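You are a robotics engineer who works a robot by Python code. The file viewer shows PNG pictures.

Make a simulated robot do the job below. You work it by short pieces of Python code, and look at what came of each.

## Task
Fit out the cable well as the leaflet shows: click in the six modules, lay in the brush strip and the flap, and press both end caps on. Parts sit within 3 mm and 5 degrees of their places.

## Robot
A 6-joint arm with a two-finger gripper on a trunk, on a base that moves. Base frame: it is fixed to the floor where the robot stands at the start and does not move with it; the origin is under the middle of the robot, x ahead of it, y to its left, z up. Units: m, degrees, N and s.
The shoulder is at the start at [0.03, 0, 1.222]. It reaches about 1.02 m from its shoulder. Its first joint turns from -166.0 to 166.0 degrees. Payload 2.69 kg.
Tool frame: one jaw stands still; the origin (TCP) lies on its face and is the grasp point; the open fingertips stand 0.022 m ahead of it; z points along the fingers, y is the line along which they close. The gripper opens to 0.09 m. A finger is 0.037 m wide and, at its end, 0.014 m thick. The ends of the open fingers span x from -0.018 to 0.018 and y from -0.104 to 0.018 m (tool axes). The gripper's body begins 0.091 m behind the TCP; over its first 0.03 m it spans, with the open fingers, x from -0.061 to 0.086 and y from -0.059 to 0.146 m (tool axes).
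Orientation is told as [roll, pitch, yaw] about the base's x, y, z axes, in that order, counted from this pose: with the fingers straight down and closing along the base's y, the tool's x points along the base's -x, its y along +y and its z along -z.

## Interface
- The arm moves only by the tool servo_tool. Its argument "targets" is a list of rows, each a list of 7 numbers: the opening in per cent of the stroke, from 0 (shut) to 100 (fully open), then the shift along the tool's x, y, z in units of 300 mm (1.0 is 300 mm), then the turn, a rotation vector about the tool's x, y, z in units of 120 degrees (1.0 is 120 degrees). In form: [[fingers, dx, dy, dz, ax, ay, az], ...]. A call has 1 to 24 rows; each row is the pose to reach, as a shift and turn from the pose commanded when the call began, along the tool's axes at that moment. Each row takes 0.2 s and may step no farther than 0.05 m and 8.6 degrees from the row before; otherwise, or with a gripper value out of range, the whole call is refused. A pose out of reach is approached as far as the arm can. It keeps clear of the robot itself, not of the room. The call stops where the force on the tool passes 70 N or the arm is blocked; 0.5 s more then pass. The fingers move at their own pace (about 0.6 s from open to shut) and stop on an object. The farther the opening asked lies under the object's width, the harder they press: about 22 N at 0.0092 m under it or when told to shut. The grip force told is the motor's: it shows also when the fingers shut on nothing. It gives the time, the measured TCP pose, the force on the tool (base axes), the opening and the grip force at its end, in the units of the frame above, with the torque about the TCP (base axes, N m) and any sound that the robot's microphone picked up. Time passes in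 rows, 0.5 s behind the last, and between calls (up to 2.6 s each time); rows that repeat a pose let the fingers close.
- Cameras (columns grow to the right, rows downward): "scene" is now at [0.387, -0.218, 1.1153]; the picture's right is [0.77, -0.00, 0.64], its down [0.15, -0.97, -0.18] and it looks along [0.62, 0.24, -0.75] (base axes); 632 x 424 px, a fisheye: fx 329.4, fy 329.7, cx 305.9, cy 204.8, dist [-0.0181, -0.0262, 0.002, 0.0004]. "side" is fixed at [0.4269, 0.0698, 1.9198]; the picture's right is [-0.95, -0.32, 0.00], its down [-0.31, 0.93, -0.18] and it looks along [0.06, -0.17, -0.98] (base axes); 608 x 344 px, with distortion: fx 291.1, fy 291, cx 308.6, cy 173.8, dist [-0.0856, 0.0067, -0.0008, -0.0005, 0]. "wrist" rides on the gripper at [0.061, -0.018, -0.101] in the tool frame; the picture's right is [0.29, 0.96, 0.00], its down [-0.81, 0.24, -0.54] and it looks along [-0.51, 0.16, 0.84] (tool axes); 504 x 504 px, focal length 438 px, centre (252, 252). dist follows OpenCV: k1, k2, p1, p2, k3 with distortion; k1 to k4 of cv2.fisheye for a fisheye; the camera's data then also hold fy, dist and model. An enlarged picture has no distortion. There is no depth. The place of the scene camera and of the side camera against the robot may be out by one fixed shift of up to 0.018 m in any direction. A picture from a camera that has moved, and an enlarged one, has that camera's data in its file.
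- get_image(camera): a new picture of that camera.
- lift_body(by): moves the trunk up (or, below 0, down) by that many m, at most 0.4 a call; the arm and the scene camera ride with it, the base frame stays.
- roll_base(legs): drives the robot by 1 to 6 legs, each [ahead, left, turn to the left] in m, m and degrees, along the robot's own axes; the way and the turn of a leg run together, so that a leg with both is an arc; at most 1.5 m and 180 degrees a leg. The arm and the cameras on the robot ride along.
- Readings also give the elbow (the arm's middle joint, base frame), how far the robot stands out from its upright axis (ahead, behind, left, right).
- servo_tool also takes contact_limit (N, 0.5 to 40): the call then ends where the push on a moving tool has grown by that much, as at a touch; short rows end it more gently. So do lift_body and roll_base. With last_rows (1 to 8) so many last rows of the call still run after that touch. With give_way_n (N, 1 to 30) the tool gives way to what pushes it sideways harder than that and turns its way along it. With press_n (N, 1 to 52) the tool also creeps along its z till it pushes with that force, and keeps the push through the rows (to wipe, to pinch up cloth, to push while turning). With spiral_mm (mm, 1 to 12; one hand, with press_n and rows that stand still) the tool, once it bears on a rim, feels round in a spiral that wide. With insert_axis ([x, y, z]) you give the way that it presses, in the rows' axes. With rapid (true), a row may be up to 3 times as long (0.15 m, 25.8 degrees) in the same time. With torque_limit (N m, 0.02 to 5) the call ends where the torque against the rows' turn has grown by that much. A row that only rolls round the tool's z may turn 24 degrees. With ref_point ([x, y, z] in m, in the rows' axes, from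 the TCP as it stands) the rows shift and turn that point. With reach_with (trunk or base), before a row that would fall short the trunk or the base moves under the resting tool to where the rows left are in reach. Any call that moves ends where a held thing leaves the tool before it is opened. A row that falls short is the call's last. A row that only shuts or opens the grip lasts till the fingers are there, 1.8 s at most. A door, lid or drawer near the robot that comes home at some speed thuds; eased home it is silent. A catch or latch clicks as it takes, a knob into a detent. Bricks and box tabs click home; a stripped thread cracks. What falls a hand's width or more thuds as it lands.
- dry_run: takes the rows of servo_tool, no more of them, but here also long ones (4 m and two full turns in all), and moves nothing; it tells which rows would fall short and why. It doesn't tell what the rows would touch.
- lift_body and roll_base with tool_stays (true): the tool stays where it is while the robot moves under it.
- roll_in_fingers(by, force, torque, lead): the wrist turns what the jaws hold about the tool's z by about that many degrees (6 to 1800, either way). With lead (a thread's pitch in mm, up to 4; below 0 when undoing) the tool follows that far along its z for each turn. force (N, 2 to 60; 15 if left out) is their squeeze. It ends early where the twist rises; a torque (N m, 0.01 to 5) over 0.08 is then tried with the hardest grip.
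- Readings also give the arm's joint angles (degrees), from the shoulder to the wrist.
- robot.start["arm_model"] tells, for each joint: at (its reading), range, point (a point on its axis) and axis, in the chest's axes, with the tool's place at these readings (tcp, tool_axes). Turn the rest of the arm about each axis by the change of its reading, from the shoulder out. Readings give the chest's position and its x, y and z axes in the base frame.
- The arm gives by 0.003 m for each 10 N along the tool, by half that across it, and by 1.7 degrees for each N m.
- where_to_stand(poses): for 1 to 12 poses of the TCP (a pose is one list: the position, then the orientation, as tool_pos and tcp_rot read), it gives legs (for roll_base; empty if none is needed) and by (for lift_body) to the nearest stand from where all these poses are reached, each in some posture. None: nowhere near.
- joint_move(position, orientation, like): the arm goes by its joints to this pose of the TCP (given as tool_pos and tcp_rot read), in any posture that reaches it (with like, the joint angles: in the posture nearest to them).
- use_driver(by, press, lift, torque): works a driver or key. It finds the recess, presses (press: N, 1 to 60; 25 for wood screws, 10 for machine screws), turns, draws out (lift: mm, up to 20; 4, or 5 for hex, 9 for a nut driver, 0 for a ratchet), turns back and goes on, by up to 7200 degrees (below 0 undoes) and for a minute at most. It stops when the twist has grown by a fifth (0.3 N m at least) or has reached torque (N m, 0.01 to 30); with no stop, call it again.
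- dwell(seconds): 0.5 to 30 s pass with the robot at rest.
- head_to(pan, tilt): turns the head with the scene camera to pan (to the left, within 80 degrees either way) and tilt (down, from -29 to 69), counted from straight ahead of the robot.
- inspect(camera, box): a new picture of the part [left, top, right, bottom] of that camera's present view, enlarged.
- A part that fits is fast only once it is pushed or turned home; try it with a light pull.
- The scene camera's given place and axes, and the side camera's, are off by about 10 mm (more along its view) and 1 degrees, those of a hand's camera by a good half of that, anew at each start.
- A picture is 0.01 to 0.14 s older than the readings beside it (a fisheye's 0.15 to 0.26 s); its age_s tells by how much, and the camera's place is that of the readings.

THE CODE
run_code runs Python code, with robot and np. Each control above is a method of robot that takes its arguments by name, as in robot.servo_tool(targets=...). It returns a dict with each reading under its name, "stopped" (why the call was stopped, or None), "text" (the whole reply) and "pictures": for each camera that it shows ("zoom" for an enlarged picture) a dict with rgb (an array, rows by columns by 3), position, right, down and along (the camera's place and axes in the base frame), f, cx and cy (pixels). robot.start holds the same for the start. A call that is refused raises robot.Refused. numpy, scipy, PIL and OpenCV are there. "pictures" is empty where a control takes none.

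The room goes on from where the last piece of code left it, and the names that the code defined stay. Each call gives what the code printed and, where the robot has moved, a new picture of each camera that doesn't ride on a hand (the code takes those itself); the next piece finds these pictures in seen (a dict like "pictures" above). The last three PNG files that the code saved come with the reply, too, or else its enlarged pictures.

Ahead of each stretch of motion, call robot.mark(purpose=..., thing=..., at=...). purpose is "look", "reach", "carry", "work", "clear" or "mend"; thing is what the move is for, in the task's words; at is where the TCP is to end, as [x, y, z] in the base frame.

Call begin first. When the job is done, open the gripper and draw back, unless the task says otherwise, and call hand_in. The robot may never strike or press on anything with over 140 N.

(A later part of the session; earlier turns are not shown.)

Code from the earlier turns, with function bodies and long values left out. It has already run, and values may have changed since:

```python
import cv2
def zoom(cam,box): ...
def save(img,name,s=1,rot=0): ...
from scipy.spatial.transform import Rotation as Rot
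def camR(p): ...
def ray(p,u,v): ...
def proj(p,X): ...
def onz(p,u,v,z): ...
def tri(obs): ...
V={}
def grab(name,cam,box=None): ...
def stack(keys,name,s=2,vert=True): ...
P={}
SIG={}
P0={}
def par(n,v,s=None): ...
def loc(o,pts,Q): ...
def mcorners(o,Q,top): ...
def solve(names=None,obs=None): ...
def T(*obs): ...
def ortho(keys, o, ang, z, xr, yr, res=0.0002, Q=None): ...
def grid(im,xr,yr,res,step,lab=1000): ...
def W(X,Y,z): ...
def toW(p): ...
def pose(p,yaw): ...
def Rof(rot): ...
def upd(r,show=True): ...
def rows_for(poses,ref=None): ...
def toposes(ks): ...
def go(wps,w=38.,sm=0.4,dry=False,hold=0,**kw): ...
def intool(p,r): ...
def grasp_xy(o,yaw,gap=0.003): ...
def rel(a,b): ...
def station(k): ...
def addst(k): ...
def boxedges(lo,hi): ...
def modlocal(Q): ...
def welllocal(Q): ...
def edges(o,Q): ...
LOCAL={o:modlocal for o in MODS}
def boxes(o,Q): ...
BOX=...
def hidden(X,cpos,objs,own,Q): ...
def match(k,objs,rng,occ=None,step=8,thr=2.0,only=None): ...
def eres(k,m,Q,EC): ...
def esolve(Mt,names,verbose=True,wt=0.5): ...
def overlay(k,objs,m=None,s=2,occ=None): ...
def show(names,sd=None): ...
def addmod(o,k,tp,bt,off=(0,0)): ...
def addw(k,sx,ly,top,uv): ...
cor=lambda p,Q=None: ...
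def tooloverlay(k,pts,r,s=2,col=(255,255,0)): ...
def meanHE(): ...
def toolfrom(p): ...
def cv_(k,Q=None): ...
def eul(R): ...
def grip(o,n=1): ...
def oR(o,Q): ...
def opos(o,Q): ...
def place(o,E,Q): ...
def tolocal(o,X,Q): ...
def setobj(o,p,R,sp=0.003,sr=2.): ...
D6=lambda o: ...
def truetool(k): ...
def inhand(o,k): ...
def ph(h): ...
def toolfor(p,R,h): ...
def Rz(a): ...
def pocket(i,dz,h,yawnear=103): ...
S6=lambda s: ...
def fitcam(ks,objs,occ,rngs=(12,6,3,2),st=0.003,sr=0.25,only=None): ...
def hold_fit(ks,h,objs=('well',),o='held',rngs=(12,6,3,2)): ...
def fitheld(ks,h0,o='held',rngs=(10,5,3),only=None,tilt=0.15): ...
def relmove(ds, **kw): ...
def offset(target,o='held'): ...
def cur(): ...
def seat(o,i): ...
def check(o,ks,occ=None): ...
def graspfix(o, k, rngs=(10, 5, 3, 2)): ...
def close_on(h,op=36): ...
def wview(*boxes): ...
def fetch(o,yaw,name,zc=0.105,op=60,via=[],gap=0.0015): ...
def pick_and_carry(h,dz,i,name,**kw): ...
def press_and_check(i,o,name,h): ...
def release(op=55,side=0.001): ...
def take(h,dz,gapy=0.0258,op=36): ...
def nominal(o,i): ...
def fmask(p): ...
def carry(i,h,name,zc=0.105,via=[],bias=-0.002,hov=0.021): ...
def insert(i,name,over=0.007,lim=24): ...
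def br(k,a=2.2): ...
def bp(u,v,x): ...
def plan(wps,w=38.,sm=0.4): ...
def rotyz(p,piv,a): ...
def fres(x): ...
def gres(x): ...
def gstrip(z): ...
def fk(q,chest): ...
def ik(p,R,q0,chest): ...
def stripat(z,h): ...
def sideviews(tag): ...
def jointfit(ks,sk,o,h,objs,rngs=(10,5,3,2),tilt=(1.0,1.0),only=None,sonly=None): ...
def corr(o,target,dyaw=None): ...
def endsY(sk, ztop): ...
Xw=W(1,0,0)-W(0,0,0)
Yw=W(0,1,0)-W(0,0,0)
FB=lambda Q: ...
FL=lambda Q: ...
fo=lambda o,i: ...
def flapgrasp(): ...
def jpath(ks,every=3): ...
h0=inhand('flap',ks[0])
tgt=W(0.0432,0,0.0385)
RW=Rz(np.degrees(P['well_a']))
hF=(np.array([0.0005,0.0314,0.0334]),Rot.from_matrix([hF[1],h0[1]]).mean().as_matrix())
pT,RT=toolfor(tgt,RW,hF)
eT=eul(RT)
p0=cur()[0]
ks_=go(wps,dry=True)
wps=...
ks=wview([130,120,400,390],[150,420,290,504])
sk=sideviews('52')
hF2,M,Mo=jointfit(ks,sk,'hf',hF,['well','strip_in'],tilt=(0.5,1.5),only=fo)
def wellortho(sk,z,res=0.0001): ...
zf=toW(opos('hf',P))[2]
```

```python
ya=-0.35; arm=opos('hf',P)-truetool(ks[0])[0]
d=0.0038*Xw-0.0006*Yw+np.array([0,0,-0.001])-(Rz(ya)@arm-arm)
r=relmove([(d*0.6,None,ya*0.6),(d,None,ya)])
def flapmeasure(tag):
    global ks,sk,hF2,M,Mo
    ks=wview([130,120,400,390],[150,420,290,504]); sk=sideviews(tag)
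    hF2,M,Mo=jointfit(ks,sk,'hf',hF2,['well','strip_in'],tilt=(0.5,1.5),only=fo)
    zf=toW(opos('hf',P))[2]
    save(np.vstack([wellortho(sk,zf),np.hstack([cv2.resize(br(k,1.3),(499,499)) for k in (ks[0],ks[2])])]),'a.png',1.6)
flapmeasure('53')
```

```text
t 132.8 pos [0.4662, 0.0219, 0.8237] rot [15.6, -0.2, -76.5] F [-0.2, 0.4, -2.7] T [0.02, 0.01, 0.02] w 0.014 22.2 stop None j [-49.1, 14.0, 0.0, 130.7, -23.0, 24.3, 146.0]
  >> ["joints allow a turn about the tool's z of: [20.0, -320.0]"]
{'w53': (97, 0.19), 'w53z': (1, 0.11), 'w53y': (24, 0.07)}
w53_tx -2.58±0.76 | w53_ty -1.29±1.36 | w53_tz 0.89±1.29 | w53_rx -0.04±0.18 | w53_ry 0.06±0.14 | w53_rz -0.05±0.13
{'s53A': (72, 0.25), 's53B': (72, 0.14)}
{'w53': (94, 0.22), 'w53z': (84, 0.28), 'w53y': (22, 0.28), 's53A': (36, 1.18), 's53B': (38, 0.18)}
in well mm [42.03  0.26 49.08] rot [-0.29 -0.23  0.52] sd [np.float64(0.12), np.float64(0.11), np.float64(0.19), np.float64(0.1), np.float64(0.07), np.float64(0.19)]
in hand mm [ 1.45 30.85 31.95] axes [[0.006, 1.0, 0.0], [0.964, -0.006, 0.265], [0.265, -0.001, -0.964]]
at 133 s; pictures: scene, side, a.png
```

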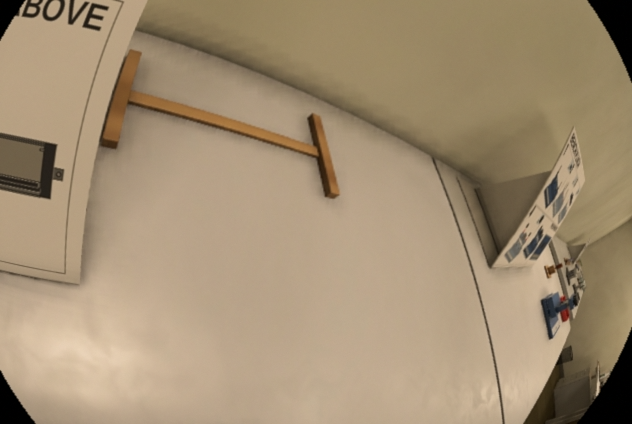

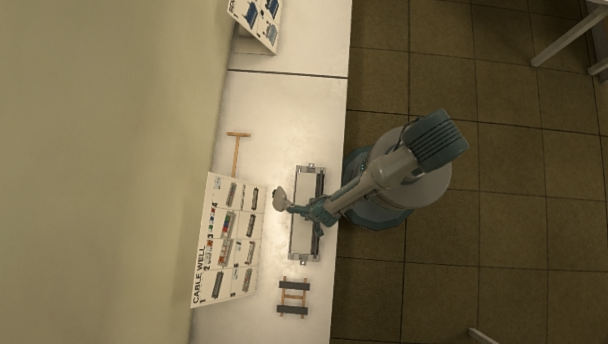

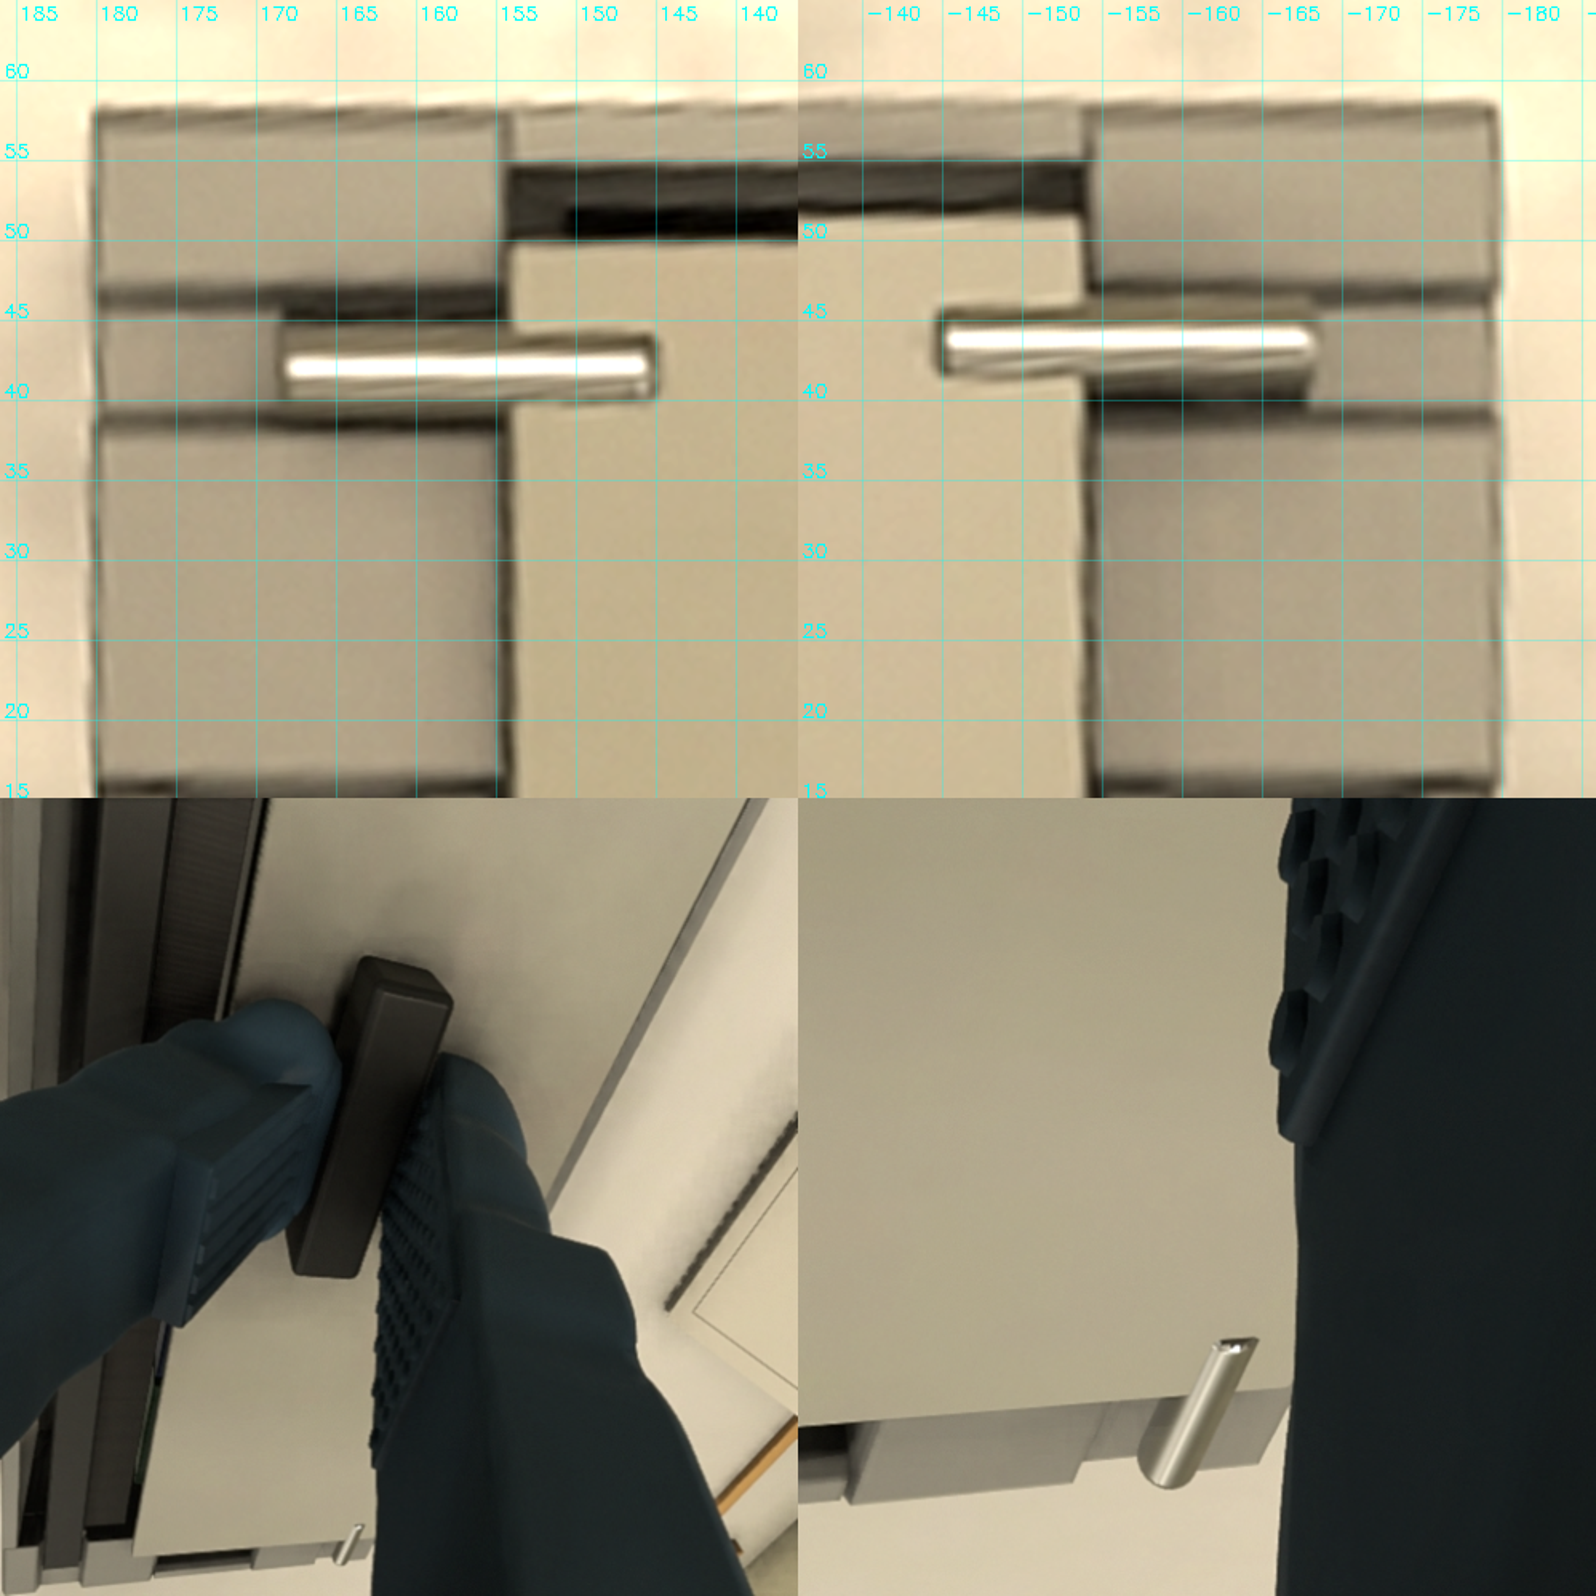

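```python
ya=-0.15; d=0.0001*Xw-0.0001*Yw
r=relmove([(d+np.array([0,0,-z]),None,ya) for z in (0.002,0.004,0.006,0.008,0.010,0.0115)],contact_limit=5)
flapmeasure('54')
```

```text
t 134.8 pos [0.4659, 0.0223, 0.8129] rot [15.6, -0.2, -76.9] F [-0.8, 0.3, -2.4] T [0.16, 0.08, 0.12] w 0.014 22.1 stop stopped in row 6: the force on the tool changed by as much as was asked; the commanded pose now lies on the row's line, as far along as the tool got j [-49.1, 15.2, 0.0, 131.0, -24.4, 23.0, 148.0]
  >> ["joints allow a turn about the tool's z of: [20.0, -320.0]", "stopped in row 6: the force on the tool changed by as much as was asked; the commanded pose now lies on the row's line, as far along as the tool got"]
{'w54': (121, 0.17), 'w54z': (10, 0.11), 'w54y': (27, 0.17)}
w54_tx -1.72±0.57 | w54_ty -1.37±0.98 | w54_tz -1.67±0.64 | w54_rx 0.04±0.13 | w54_ry 0.04±0.14 | w54_rz -0.07±0.11
{'s54A': (69, 0.25), 's54B': (83, 0.14)}
{'w54': (81, 0.3), 'w54z': (74, 0.35), 'w54y': (18, 0.19), 's54A': (41, 0.14), 's54B': (2, 1.22)}
in well mm [42.55  0.79 40.28] rot [ 0.05 -1.78  0.06] sd [np.float64(0.15), np.float64(0.14), np.float64(0.25), np.float64(0.13), np.float64(0.08), np.float64(0.23)]
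in hand mm [ 0.52 31.61 32.16] axes [[0.005, 1.0, -0.004], [0.971, -0.004, 0.239], [0.239, -0.005, -0.971]]
at 135 s; pictures: scene, side, a.png
```

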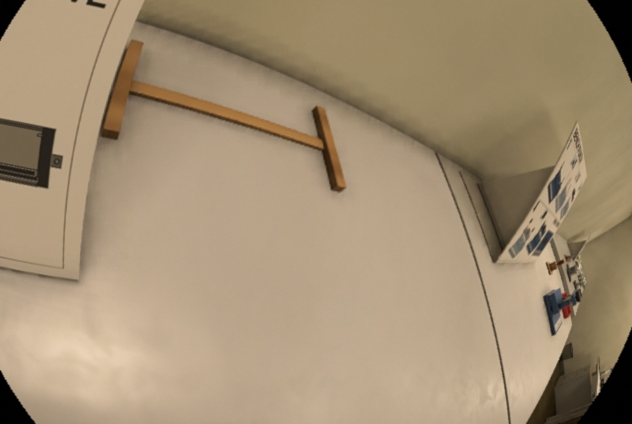

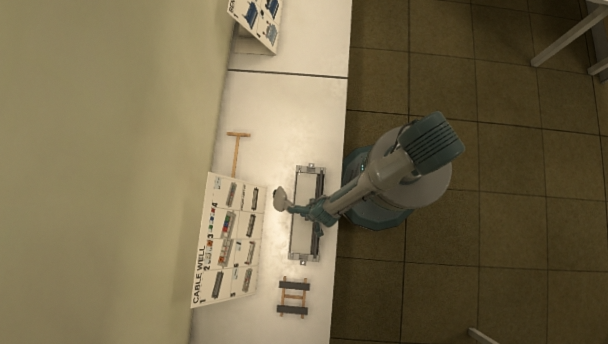

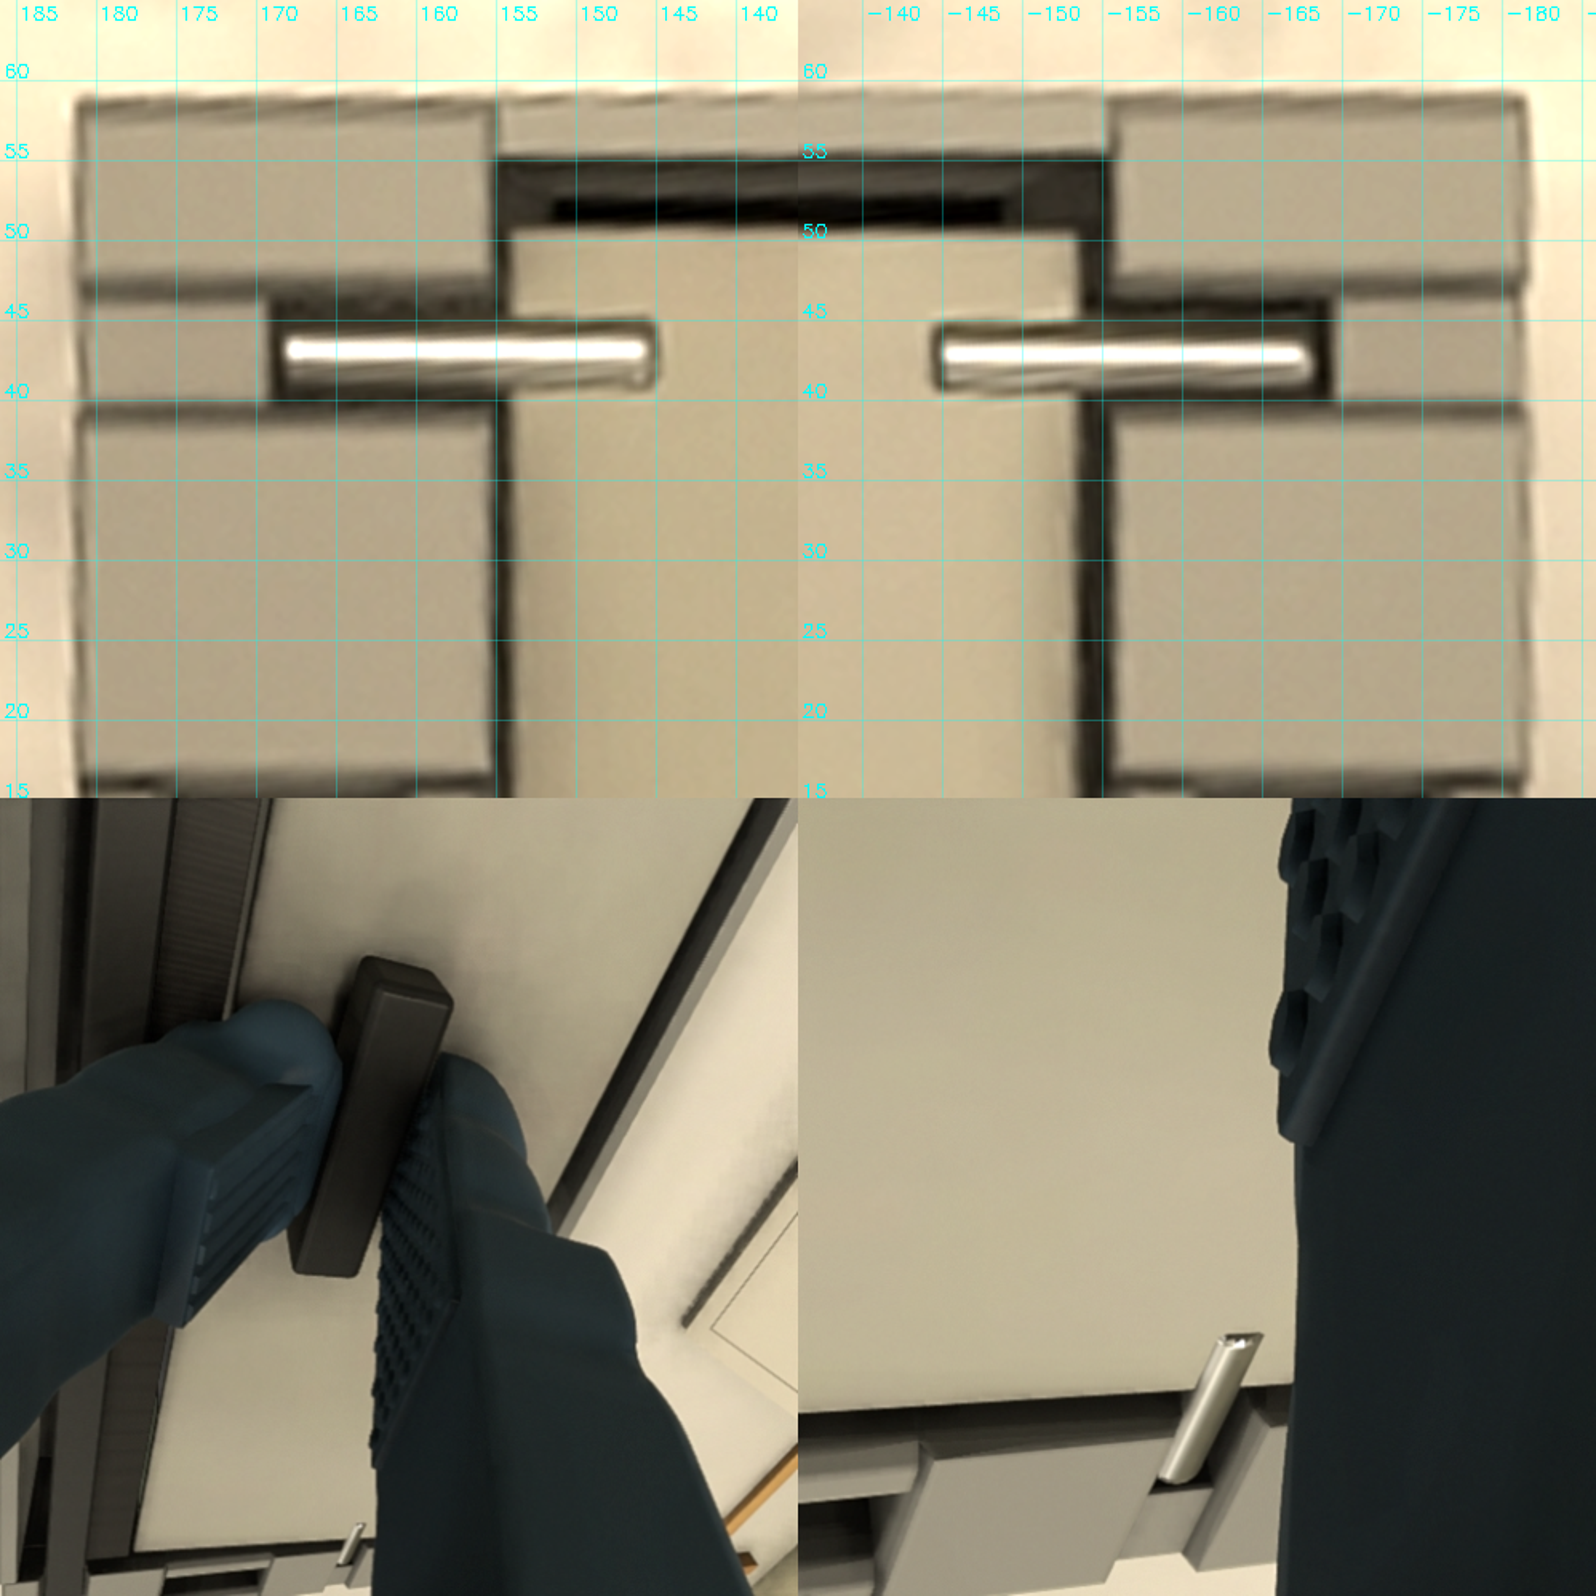

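```python
grab('sC54','side',[268,270,320,322])
ims=[cv2.resize(br(k,1.8),(900,int(900*V[k]['rgb'].shape[0]/V[k]['rgb'].shape[1]))) for k in ('sC54','c30C','c2B','c3B')]
print([i.shape for i in ims])
ims=[cv2.copyMakeBorder(i,0,900-i.shape[0],0,0,cv2.BORDER_CONSTANT) for i in ims]
save(np.vstack([np.hstack(ims[:2]),np.hstack(ims[2:])]),'a.png')
for k in ('sC54','c30C','c2B','c3B'): print(k,toW(cv_(k)['position']).round(3),V[k]['f'])
```

```text
[(512, 900, 3), (900, 900, 3), (900, 900, 3), (900, 900, 3)]
sC54 [-0.02   0.048  1.163] 1834.8
c30C [-0.032  0.019  0.151] 952.6
c2B [ 0.081 -0.237  0.176] 820.5
c3B [ 0.085 -0.242  0.114] 780.7
at 135 s; pictures: a.png
```

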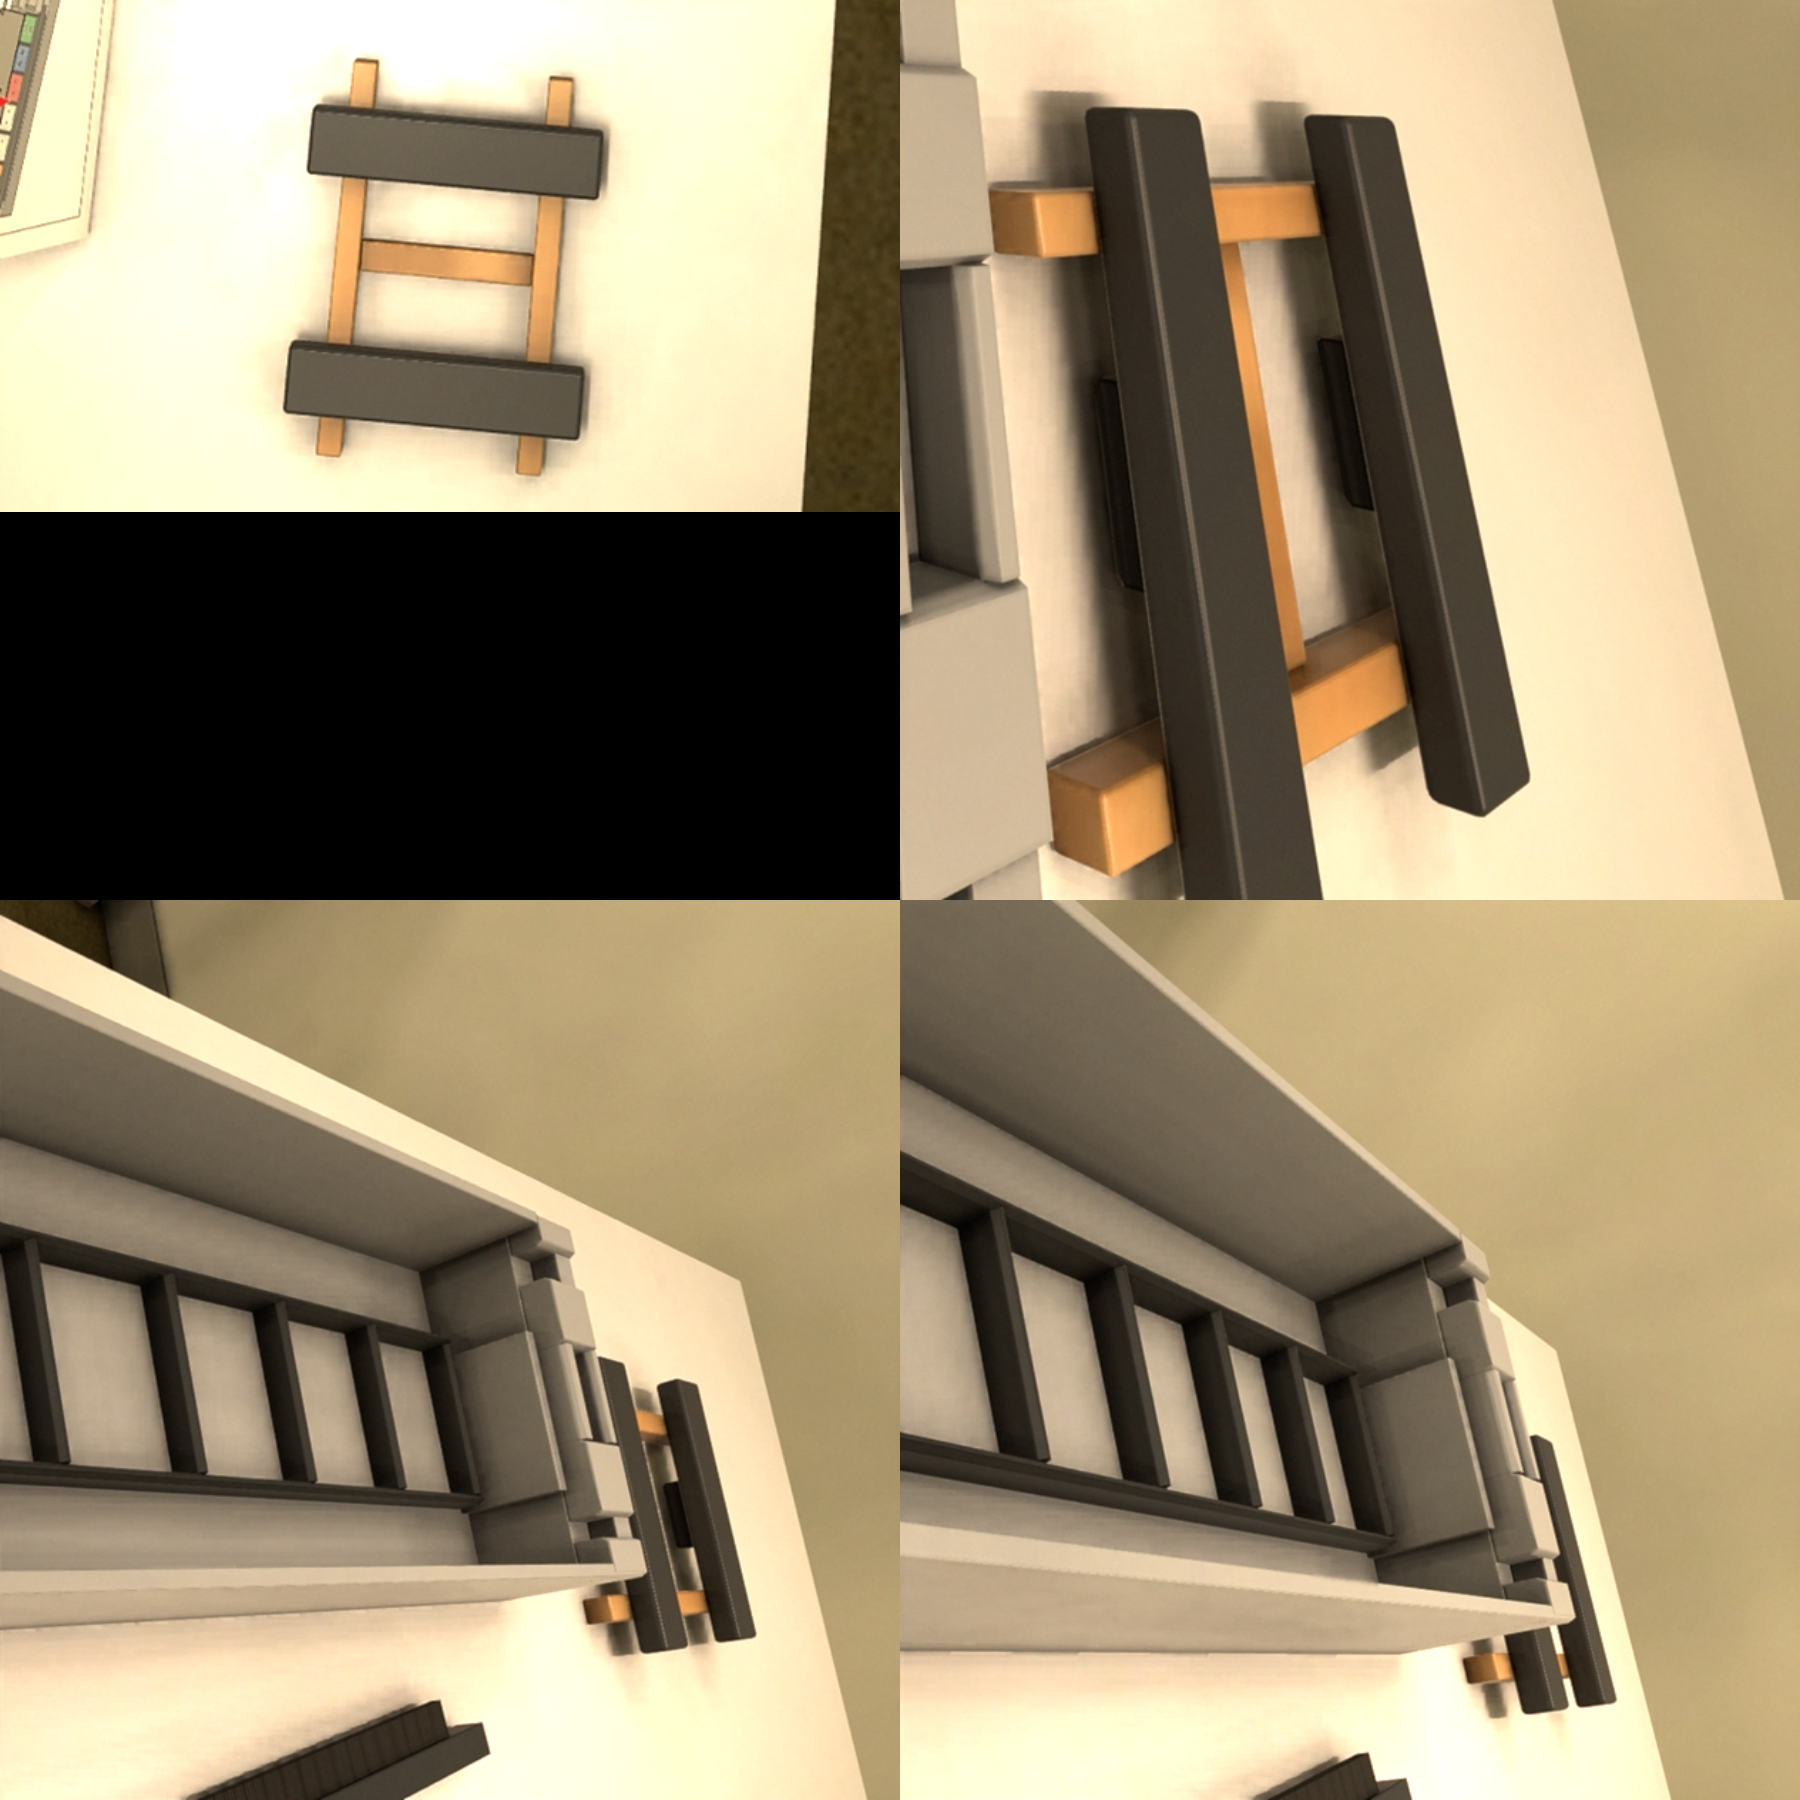

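```python
for n,v,s in [('cl',.059,.002),('cw',.013,.002),('cH',.012,.004),('tl',.015,.002),('tw2',.006,.001),('tn',.009,.002)]: par(n,v,s)
CB=lambda Q:[((-Q['cl'],-Q['cw'],0),(Q['cl'],Q['cw'],Q['cH'])),((-Q['tl'],-Q['tw2'],-Q['tn']),(Q['tl'],Q['tw2'],0))]
CL=lambda Q:np.concatenate([boxedges(*b) for b in CB(Q)])
for o in ('capA','capB','hc','capA_in','capB_in'): BOX[o]=CB; LOCAL[o]=CL
s=cv_('sC54'); sc=V['sC54']['rgb'].shape[1]/900
for o,u in (('capA',(455,153)),('capB',(434,393))):
    p=onz(s,u[0]*sc,u[1]*sc,P['zt']+0.024); p[2]-=0.012; setobj(o,p,RW,sp=0.004,sr=2); SIG[o+'_rp']=SIG[o+'_rq']=np.radians(0.05); print(toW(p))
kc=['sC54','c30C','c2B','c3B']
for k in kc: addst(k)
for rng in (12,8,4,3):
    Mc={k:match(k,['capA','capB'] if k in('sC54','c30C') else ['capB'],rng if k[0]=='c' else rng/2,occ=['capA','capB','well'],step=8) for k in kc}
    sd=esolve(Mc,D6('capA')+D6('capB')+['cl','cw','cH','tl','tn']+S6('c30'))
show(D6('capA')+D6('capB')+['cl','cw','cH','tl','tn'],sd); show(S6('c30'))
print(toW(opos('capA',P)),toW(opos('capB',P)))
save(overlay('c30C',['capA','capB','well'],Mc['c30C']),'a.png'); save(overlay('sC54',['capA','capB'],Mc['sC54']),'b.png',1.4)
```

```text
[0.0247 0.2779 0.012 ]
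[0.0244 0.3677 0.012 ]
{'sC54': (163, 0.37), 'c30C': (161, 0.59), 'c2B': (74, 6.04), 'c3B': (42, 0.77)}
{'sC54': (161, 0.25), 'c30C': (174, 0.43), 'c2B': (61, 1.13), 'c3B': (41, 0.79)}
{'sC54': (142, 0.21), 'c30C': (154, 0.31), 'c2B': (34, 0.58), 'c3B': (22, 0.42)}
{'sC54': (138, 0.18), 'c30C': (147, 0.34), 'c2B': (33, 0.56), 'c3B': (19, 0.48)}
capA_x 419.12±0.20 | capA_y 298.51±0.17 | capA_z 9.90±0.32 | capA_a 13.53±0.23 | capA_rp -0.00±0.05 | capA_rq 0.00±0.05 | capB_x 398.39±0.18 | capB_y 385.66±0.14 | capB_z 10.01±0.19 | capB_a 13.62±0.22 | capB_rp -0.00±0.05 | capB_rq -0.00±0.05 | cl 58.63±0.15 | cw 12.06±0.10 | cH 12.85±0.17 | tl 14.84±0.22 | tn 7.49±0.21
c30_tx 0.21 | c30_ty -0.21 | c30_tz -0.28 | c30_rx -0.01 | c30_ry 0.04 | c30_rz -0.02
[0.0247 0.2791 0.0099] [0.0248 0.3686 0.01  ]
at 135 s; pictures: a.png, b.png
```

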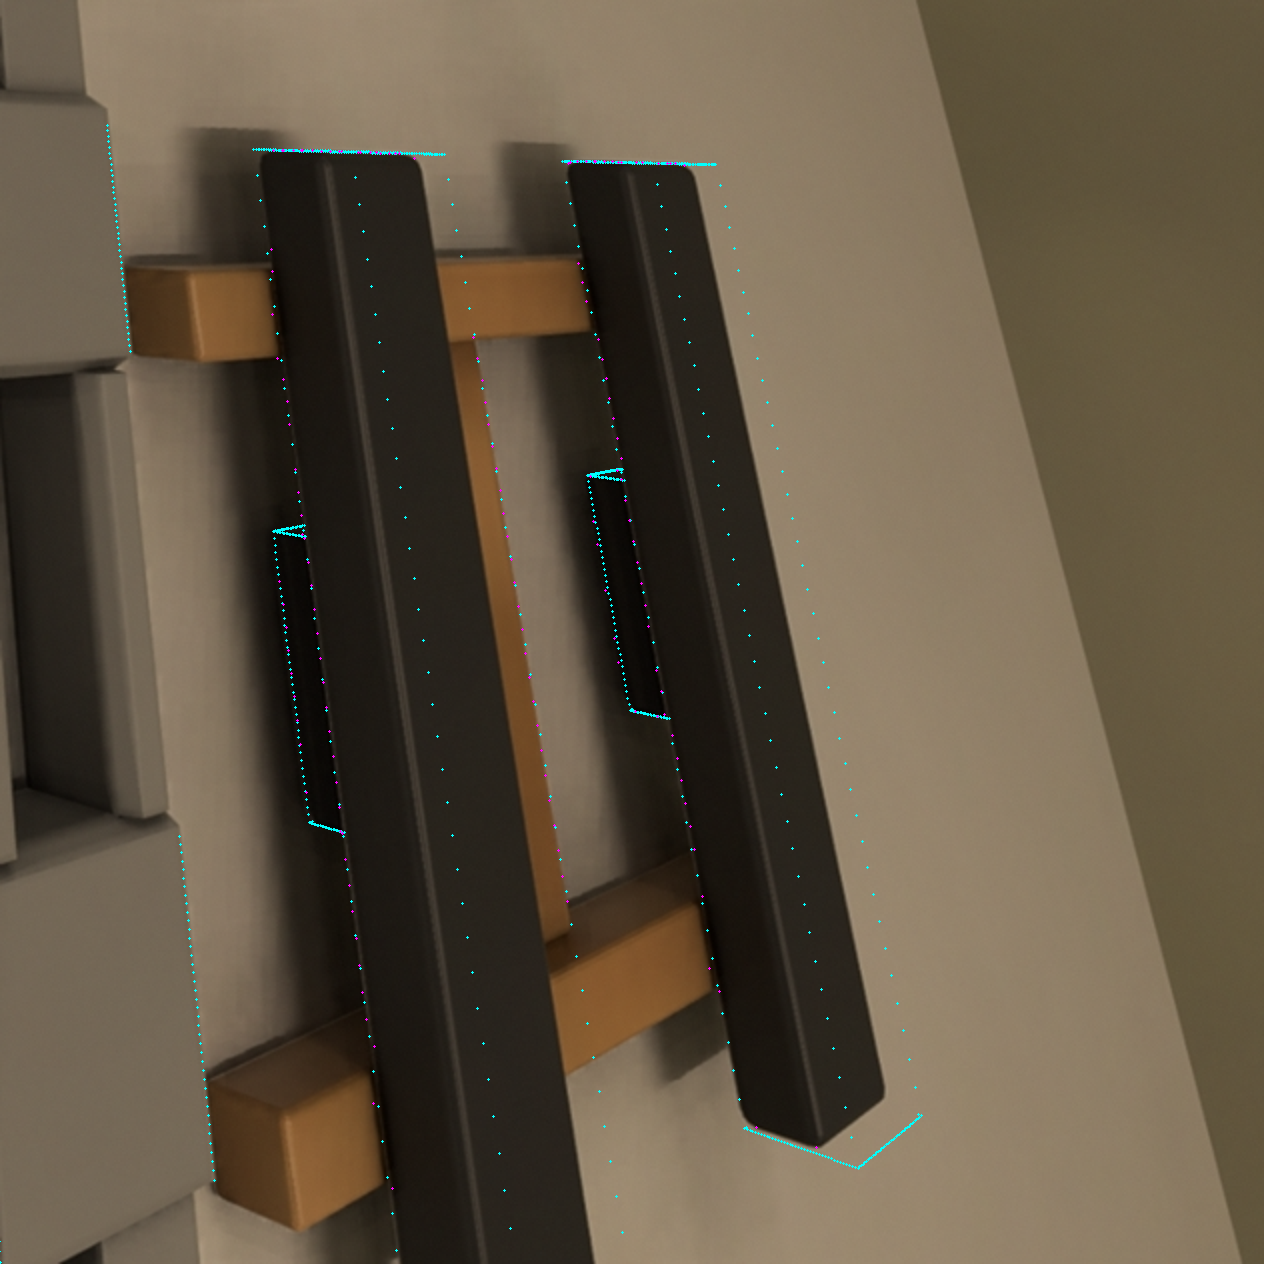

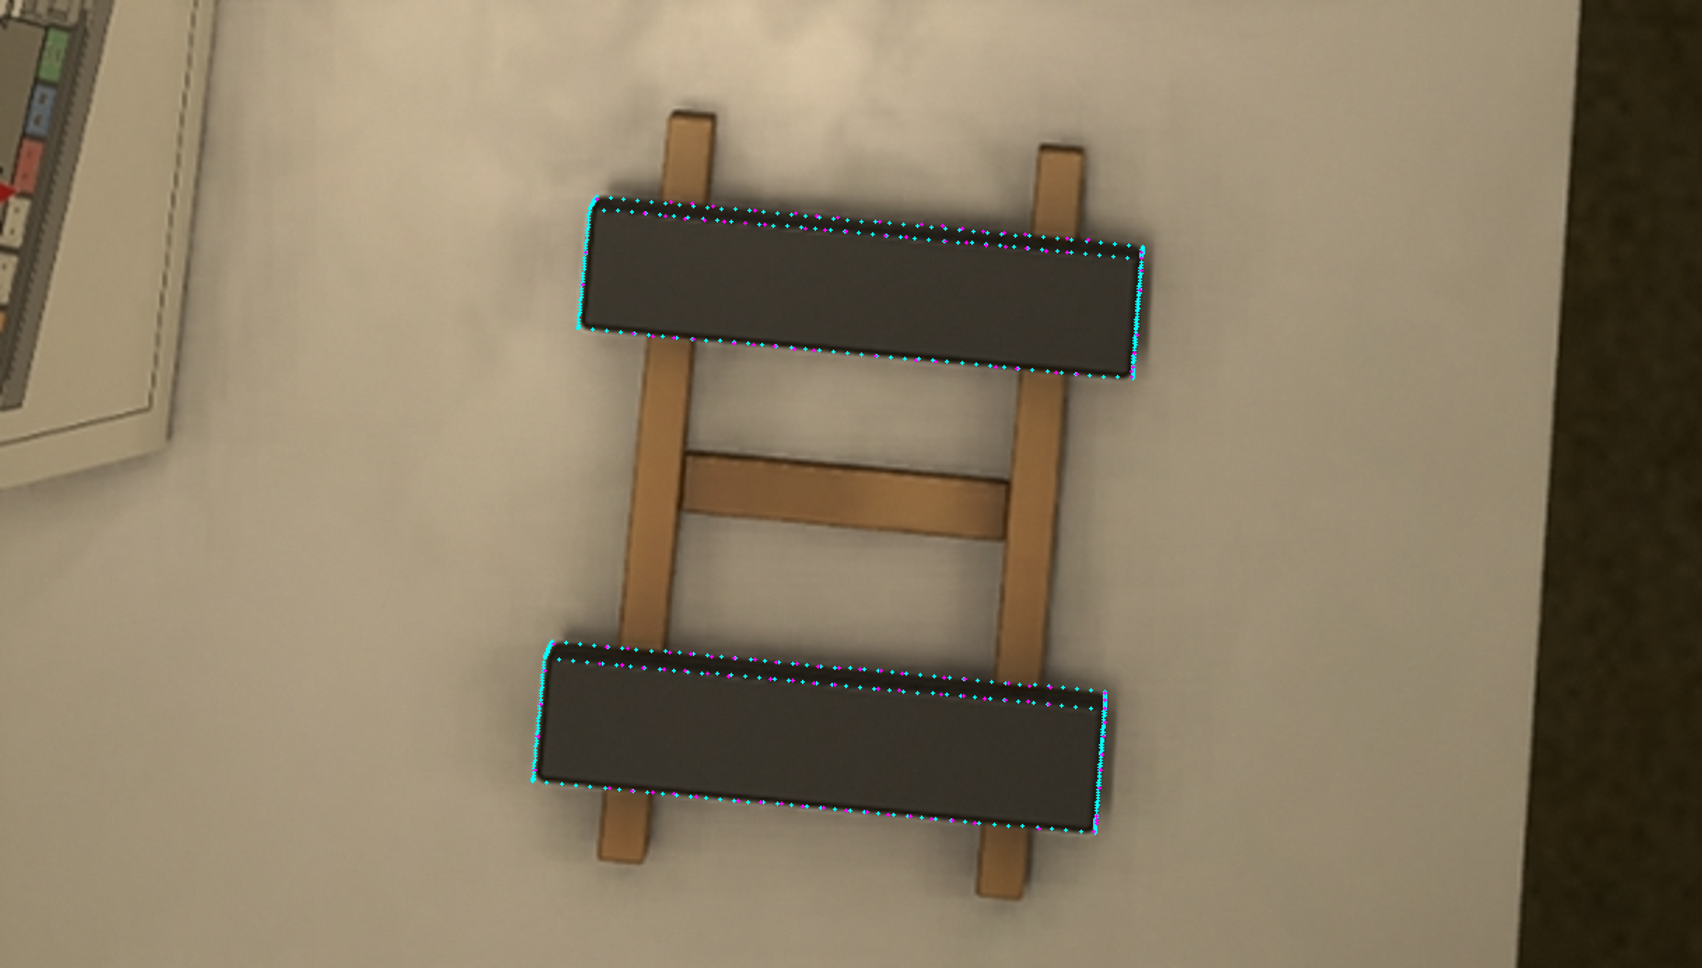

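```python
P['cH']=P0['cH']=0.009; P['cw']=0.0125
for rng in (5,4,3,2):
    Mc={k:match(k,['capA','capB'] if k in('sC54','c30C') else ['capB'],rng if k[0]=='c' else rng/1.5,occ=['capA','capB','well'],step=8) for k in kc}
    sd=esolve(Mc,D6('capA')+D6('capB')+['cl','cw','cH','tl','tn']+S6('c30'))
show(D6('capA')+D6('capB')+['cl','cw','cH','tl','tn'],sd); show(S6('c30'))
print(toW(opos('capA',P)),toW(opos('capB',P)))
save(overlay('c30C',['capA','capB','well'],Mc['c30C']),'a.png')
```

```text
{'sC54': (135, 0.21), 'c30C': (281, 0.3), 'c2B': (86, 0.39), 'c3B': (38, 0.99)}
{'sC54': (143, 0.26), 'c30C': (283, 0.3), 'c2B': (82, 0.4), 'c3B': (32, 0.77)}
{'sC54': (136, 0.26), 'c30C': (255, 0.24), 'c2B': (78, 0.43), 'c3B': (28, 1.1)}
{'sC54': (114, 0.19), 'c30C': (230, 0.22), 'c2B': (70, 0.38), 'c3B': (14, 0.17)}
capA_x 419.12±0.18 | capA_y 298.93±0.17 | capA_z 9.82±0.24 | capA_a 13.49±0.22 | capA_rp -0.01±0.05 | capA_rq 0.00±0.05 | capB_x 398.33±0.15 | capB_y 386.33±0.16 | capB_z 9.71±0.16 | capB_a 13.53±0.22 | capB_rp 0.00±0.05 | capB_rq -0.00±0.05 | cl 58.77±0.13 | cw 12.57±0.08 | cH 8.96±0.11 | tl 14.85±0.21 | tn 7.82±0.19
c30_tx 0.14 | c30_ty -0.20 | c30_tz -0.20 | c30_rx 0.00 | c30_ry 0.04 | c30_rz -0.01
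[0.0248 0.2795 0.0098] [0.0248 0.3693 0.0097]
at 135 s; pictures: a.png
```

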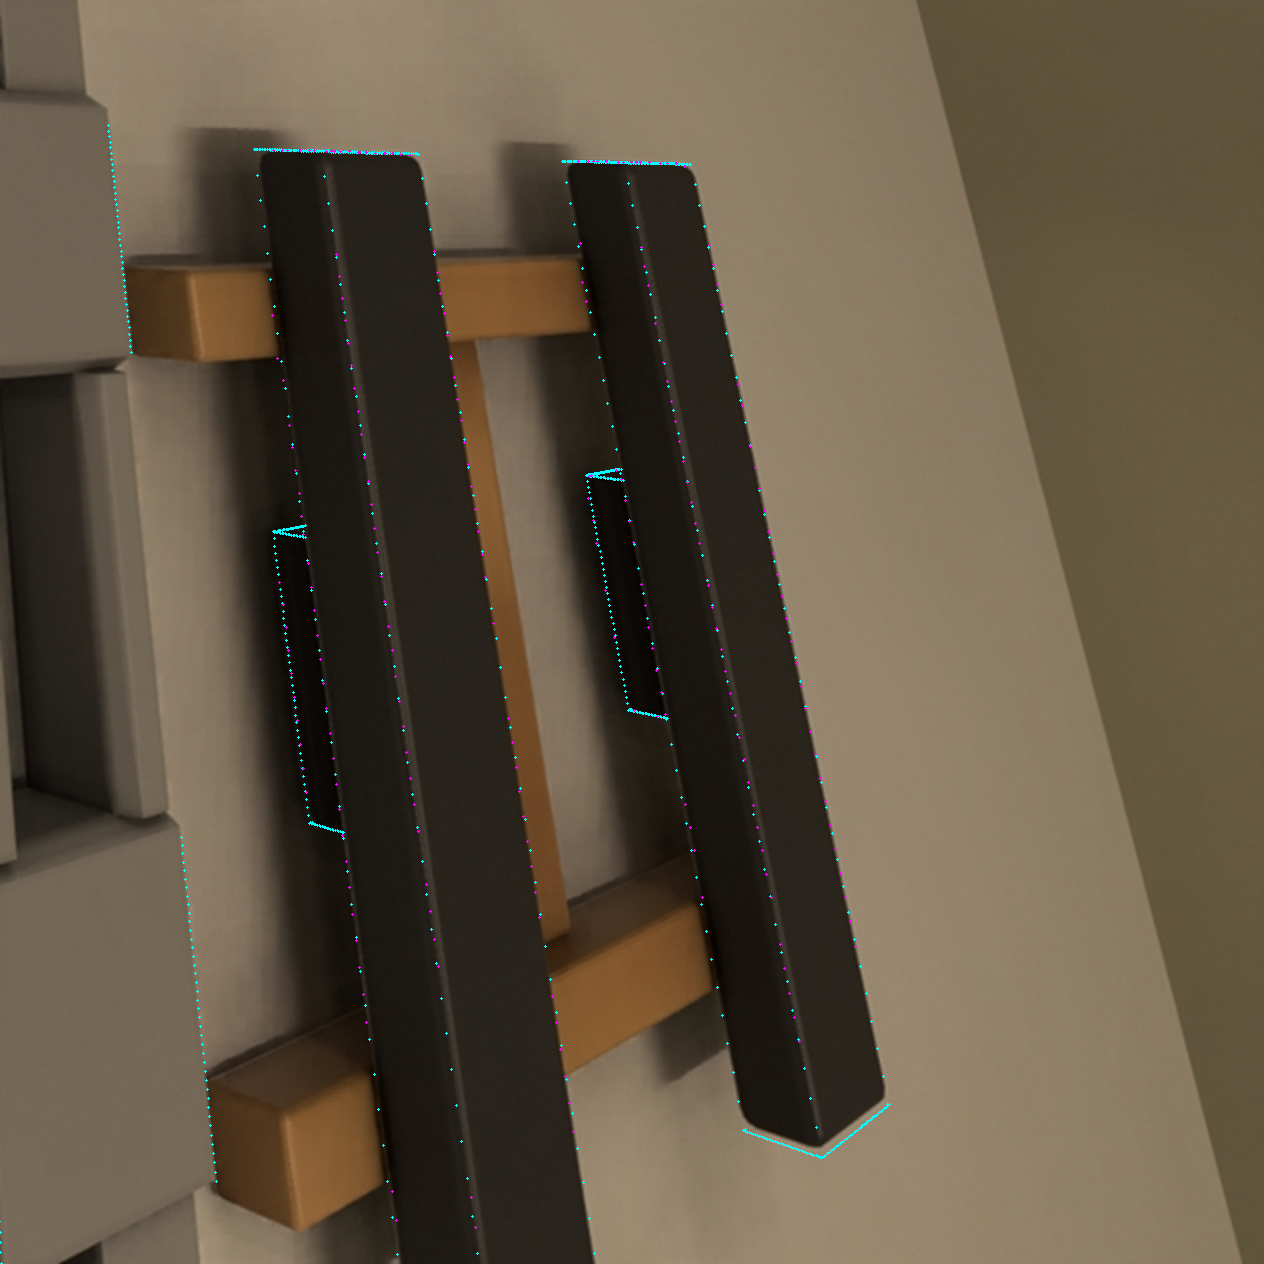

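```python
for n,v in dict(cl=.0587,cw=.0127,cH=.0093,tl=.0149,tn=.008).items(): P[n]=P0[n]=v
def capgrasp(o):
    p=loc(o,[(0,0.0113,0.0281)],P)[0]; return p,(12,0,np.degrees(P[o+'_a']))
pg,rg=capgrasp('capA')
p0=cur()[0]
robot.mark(purpose='clear',thing='flap',at=[float(x) for x in p0+[0,0,0.035]])
r=relmove([(0.0007*Xw+np.array([0,0,0.0004]),19)])
p0=cur()[0]
wps=[(p0+[0,0,0.035],None,20,0.1),(pg+[0,0,0.068]-0.03*Yw,(12,0,rg[2]-4),34,0.2),(pg+[0,0,0.026],rg,34,0.08)]
ks_=plan(wps); jpath(ks_)
sk=sideviews('55'); save(wellortho(sk,0.0385),'a.png',1.6)
```

```text
t 135.3 pos [0.4662, 0.0234, 0.8143] rot [16.0, -0.4, -76.8] F [-0.4, 0.1, -0.6] T [0.01, 0.04, 0.03] w 0.0187 0.0 stop None j [-49.3, 15.1, 0.0, 131.1, -25.6, 22.9, 149.1]
  >> ["joints allow a turn about the tool's z of: [20.0, -320.0]"]
0 [ 0.006 -0.     0.068] [-49.  15.   0. 131. -25.  23. 148.] 0.0
3 [0.008 0.025 0.098] [-50.  12.   0. 128. -17.  27. 133.] 0.0
6 [0.013 0.092 0.098] [-54.  17.   0. 121.  -6.  28. 105.] 0.0
9 [0.017 0.158 0.097] [-57.  23.   0. 112.   4.  32.  79.] 0.0
12 [0.022 0.225 0.096] [-59.  29.   0. 100.   9.  40.  56.] 0.0
15 [0.025 0.273 0.079] [-62.  36.   0.  91.  11.  44.  44.] 0.0
18 [0.025 0.291 0.054] [-63.  40.   0.  88.  12.  43.  42.] 0.0
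at 135 s; pictures: scene, side, a.png
```

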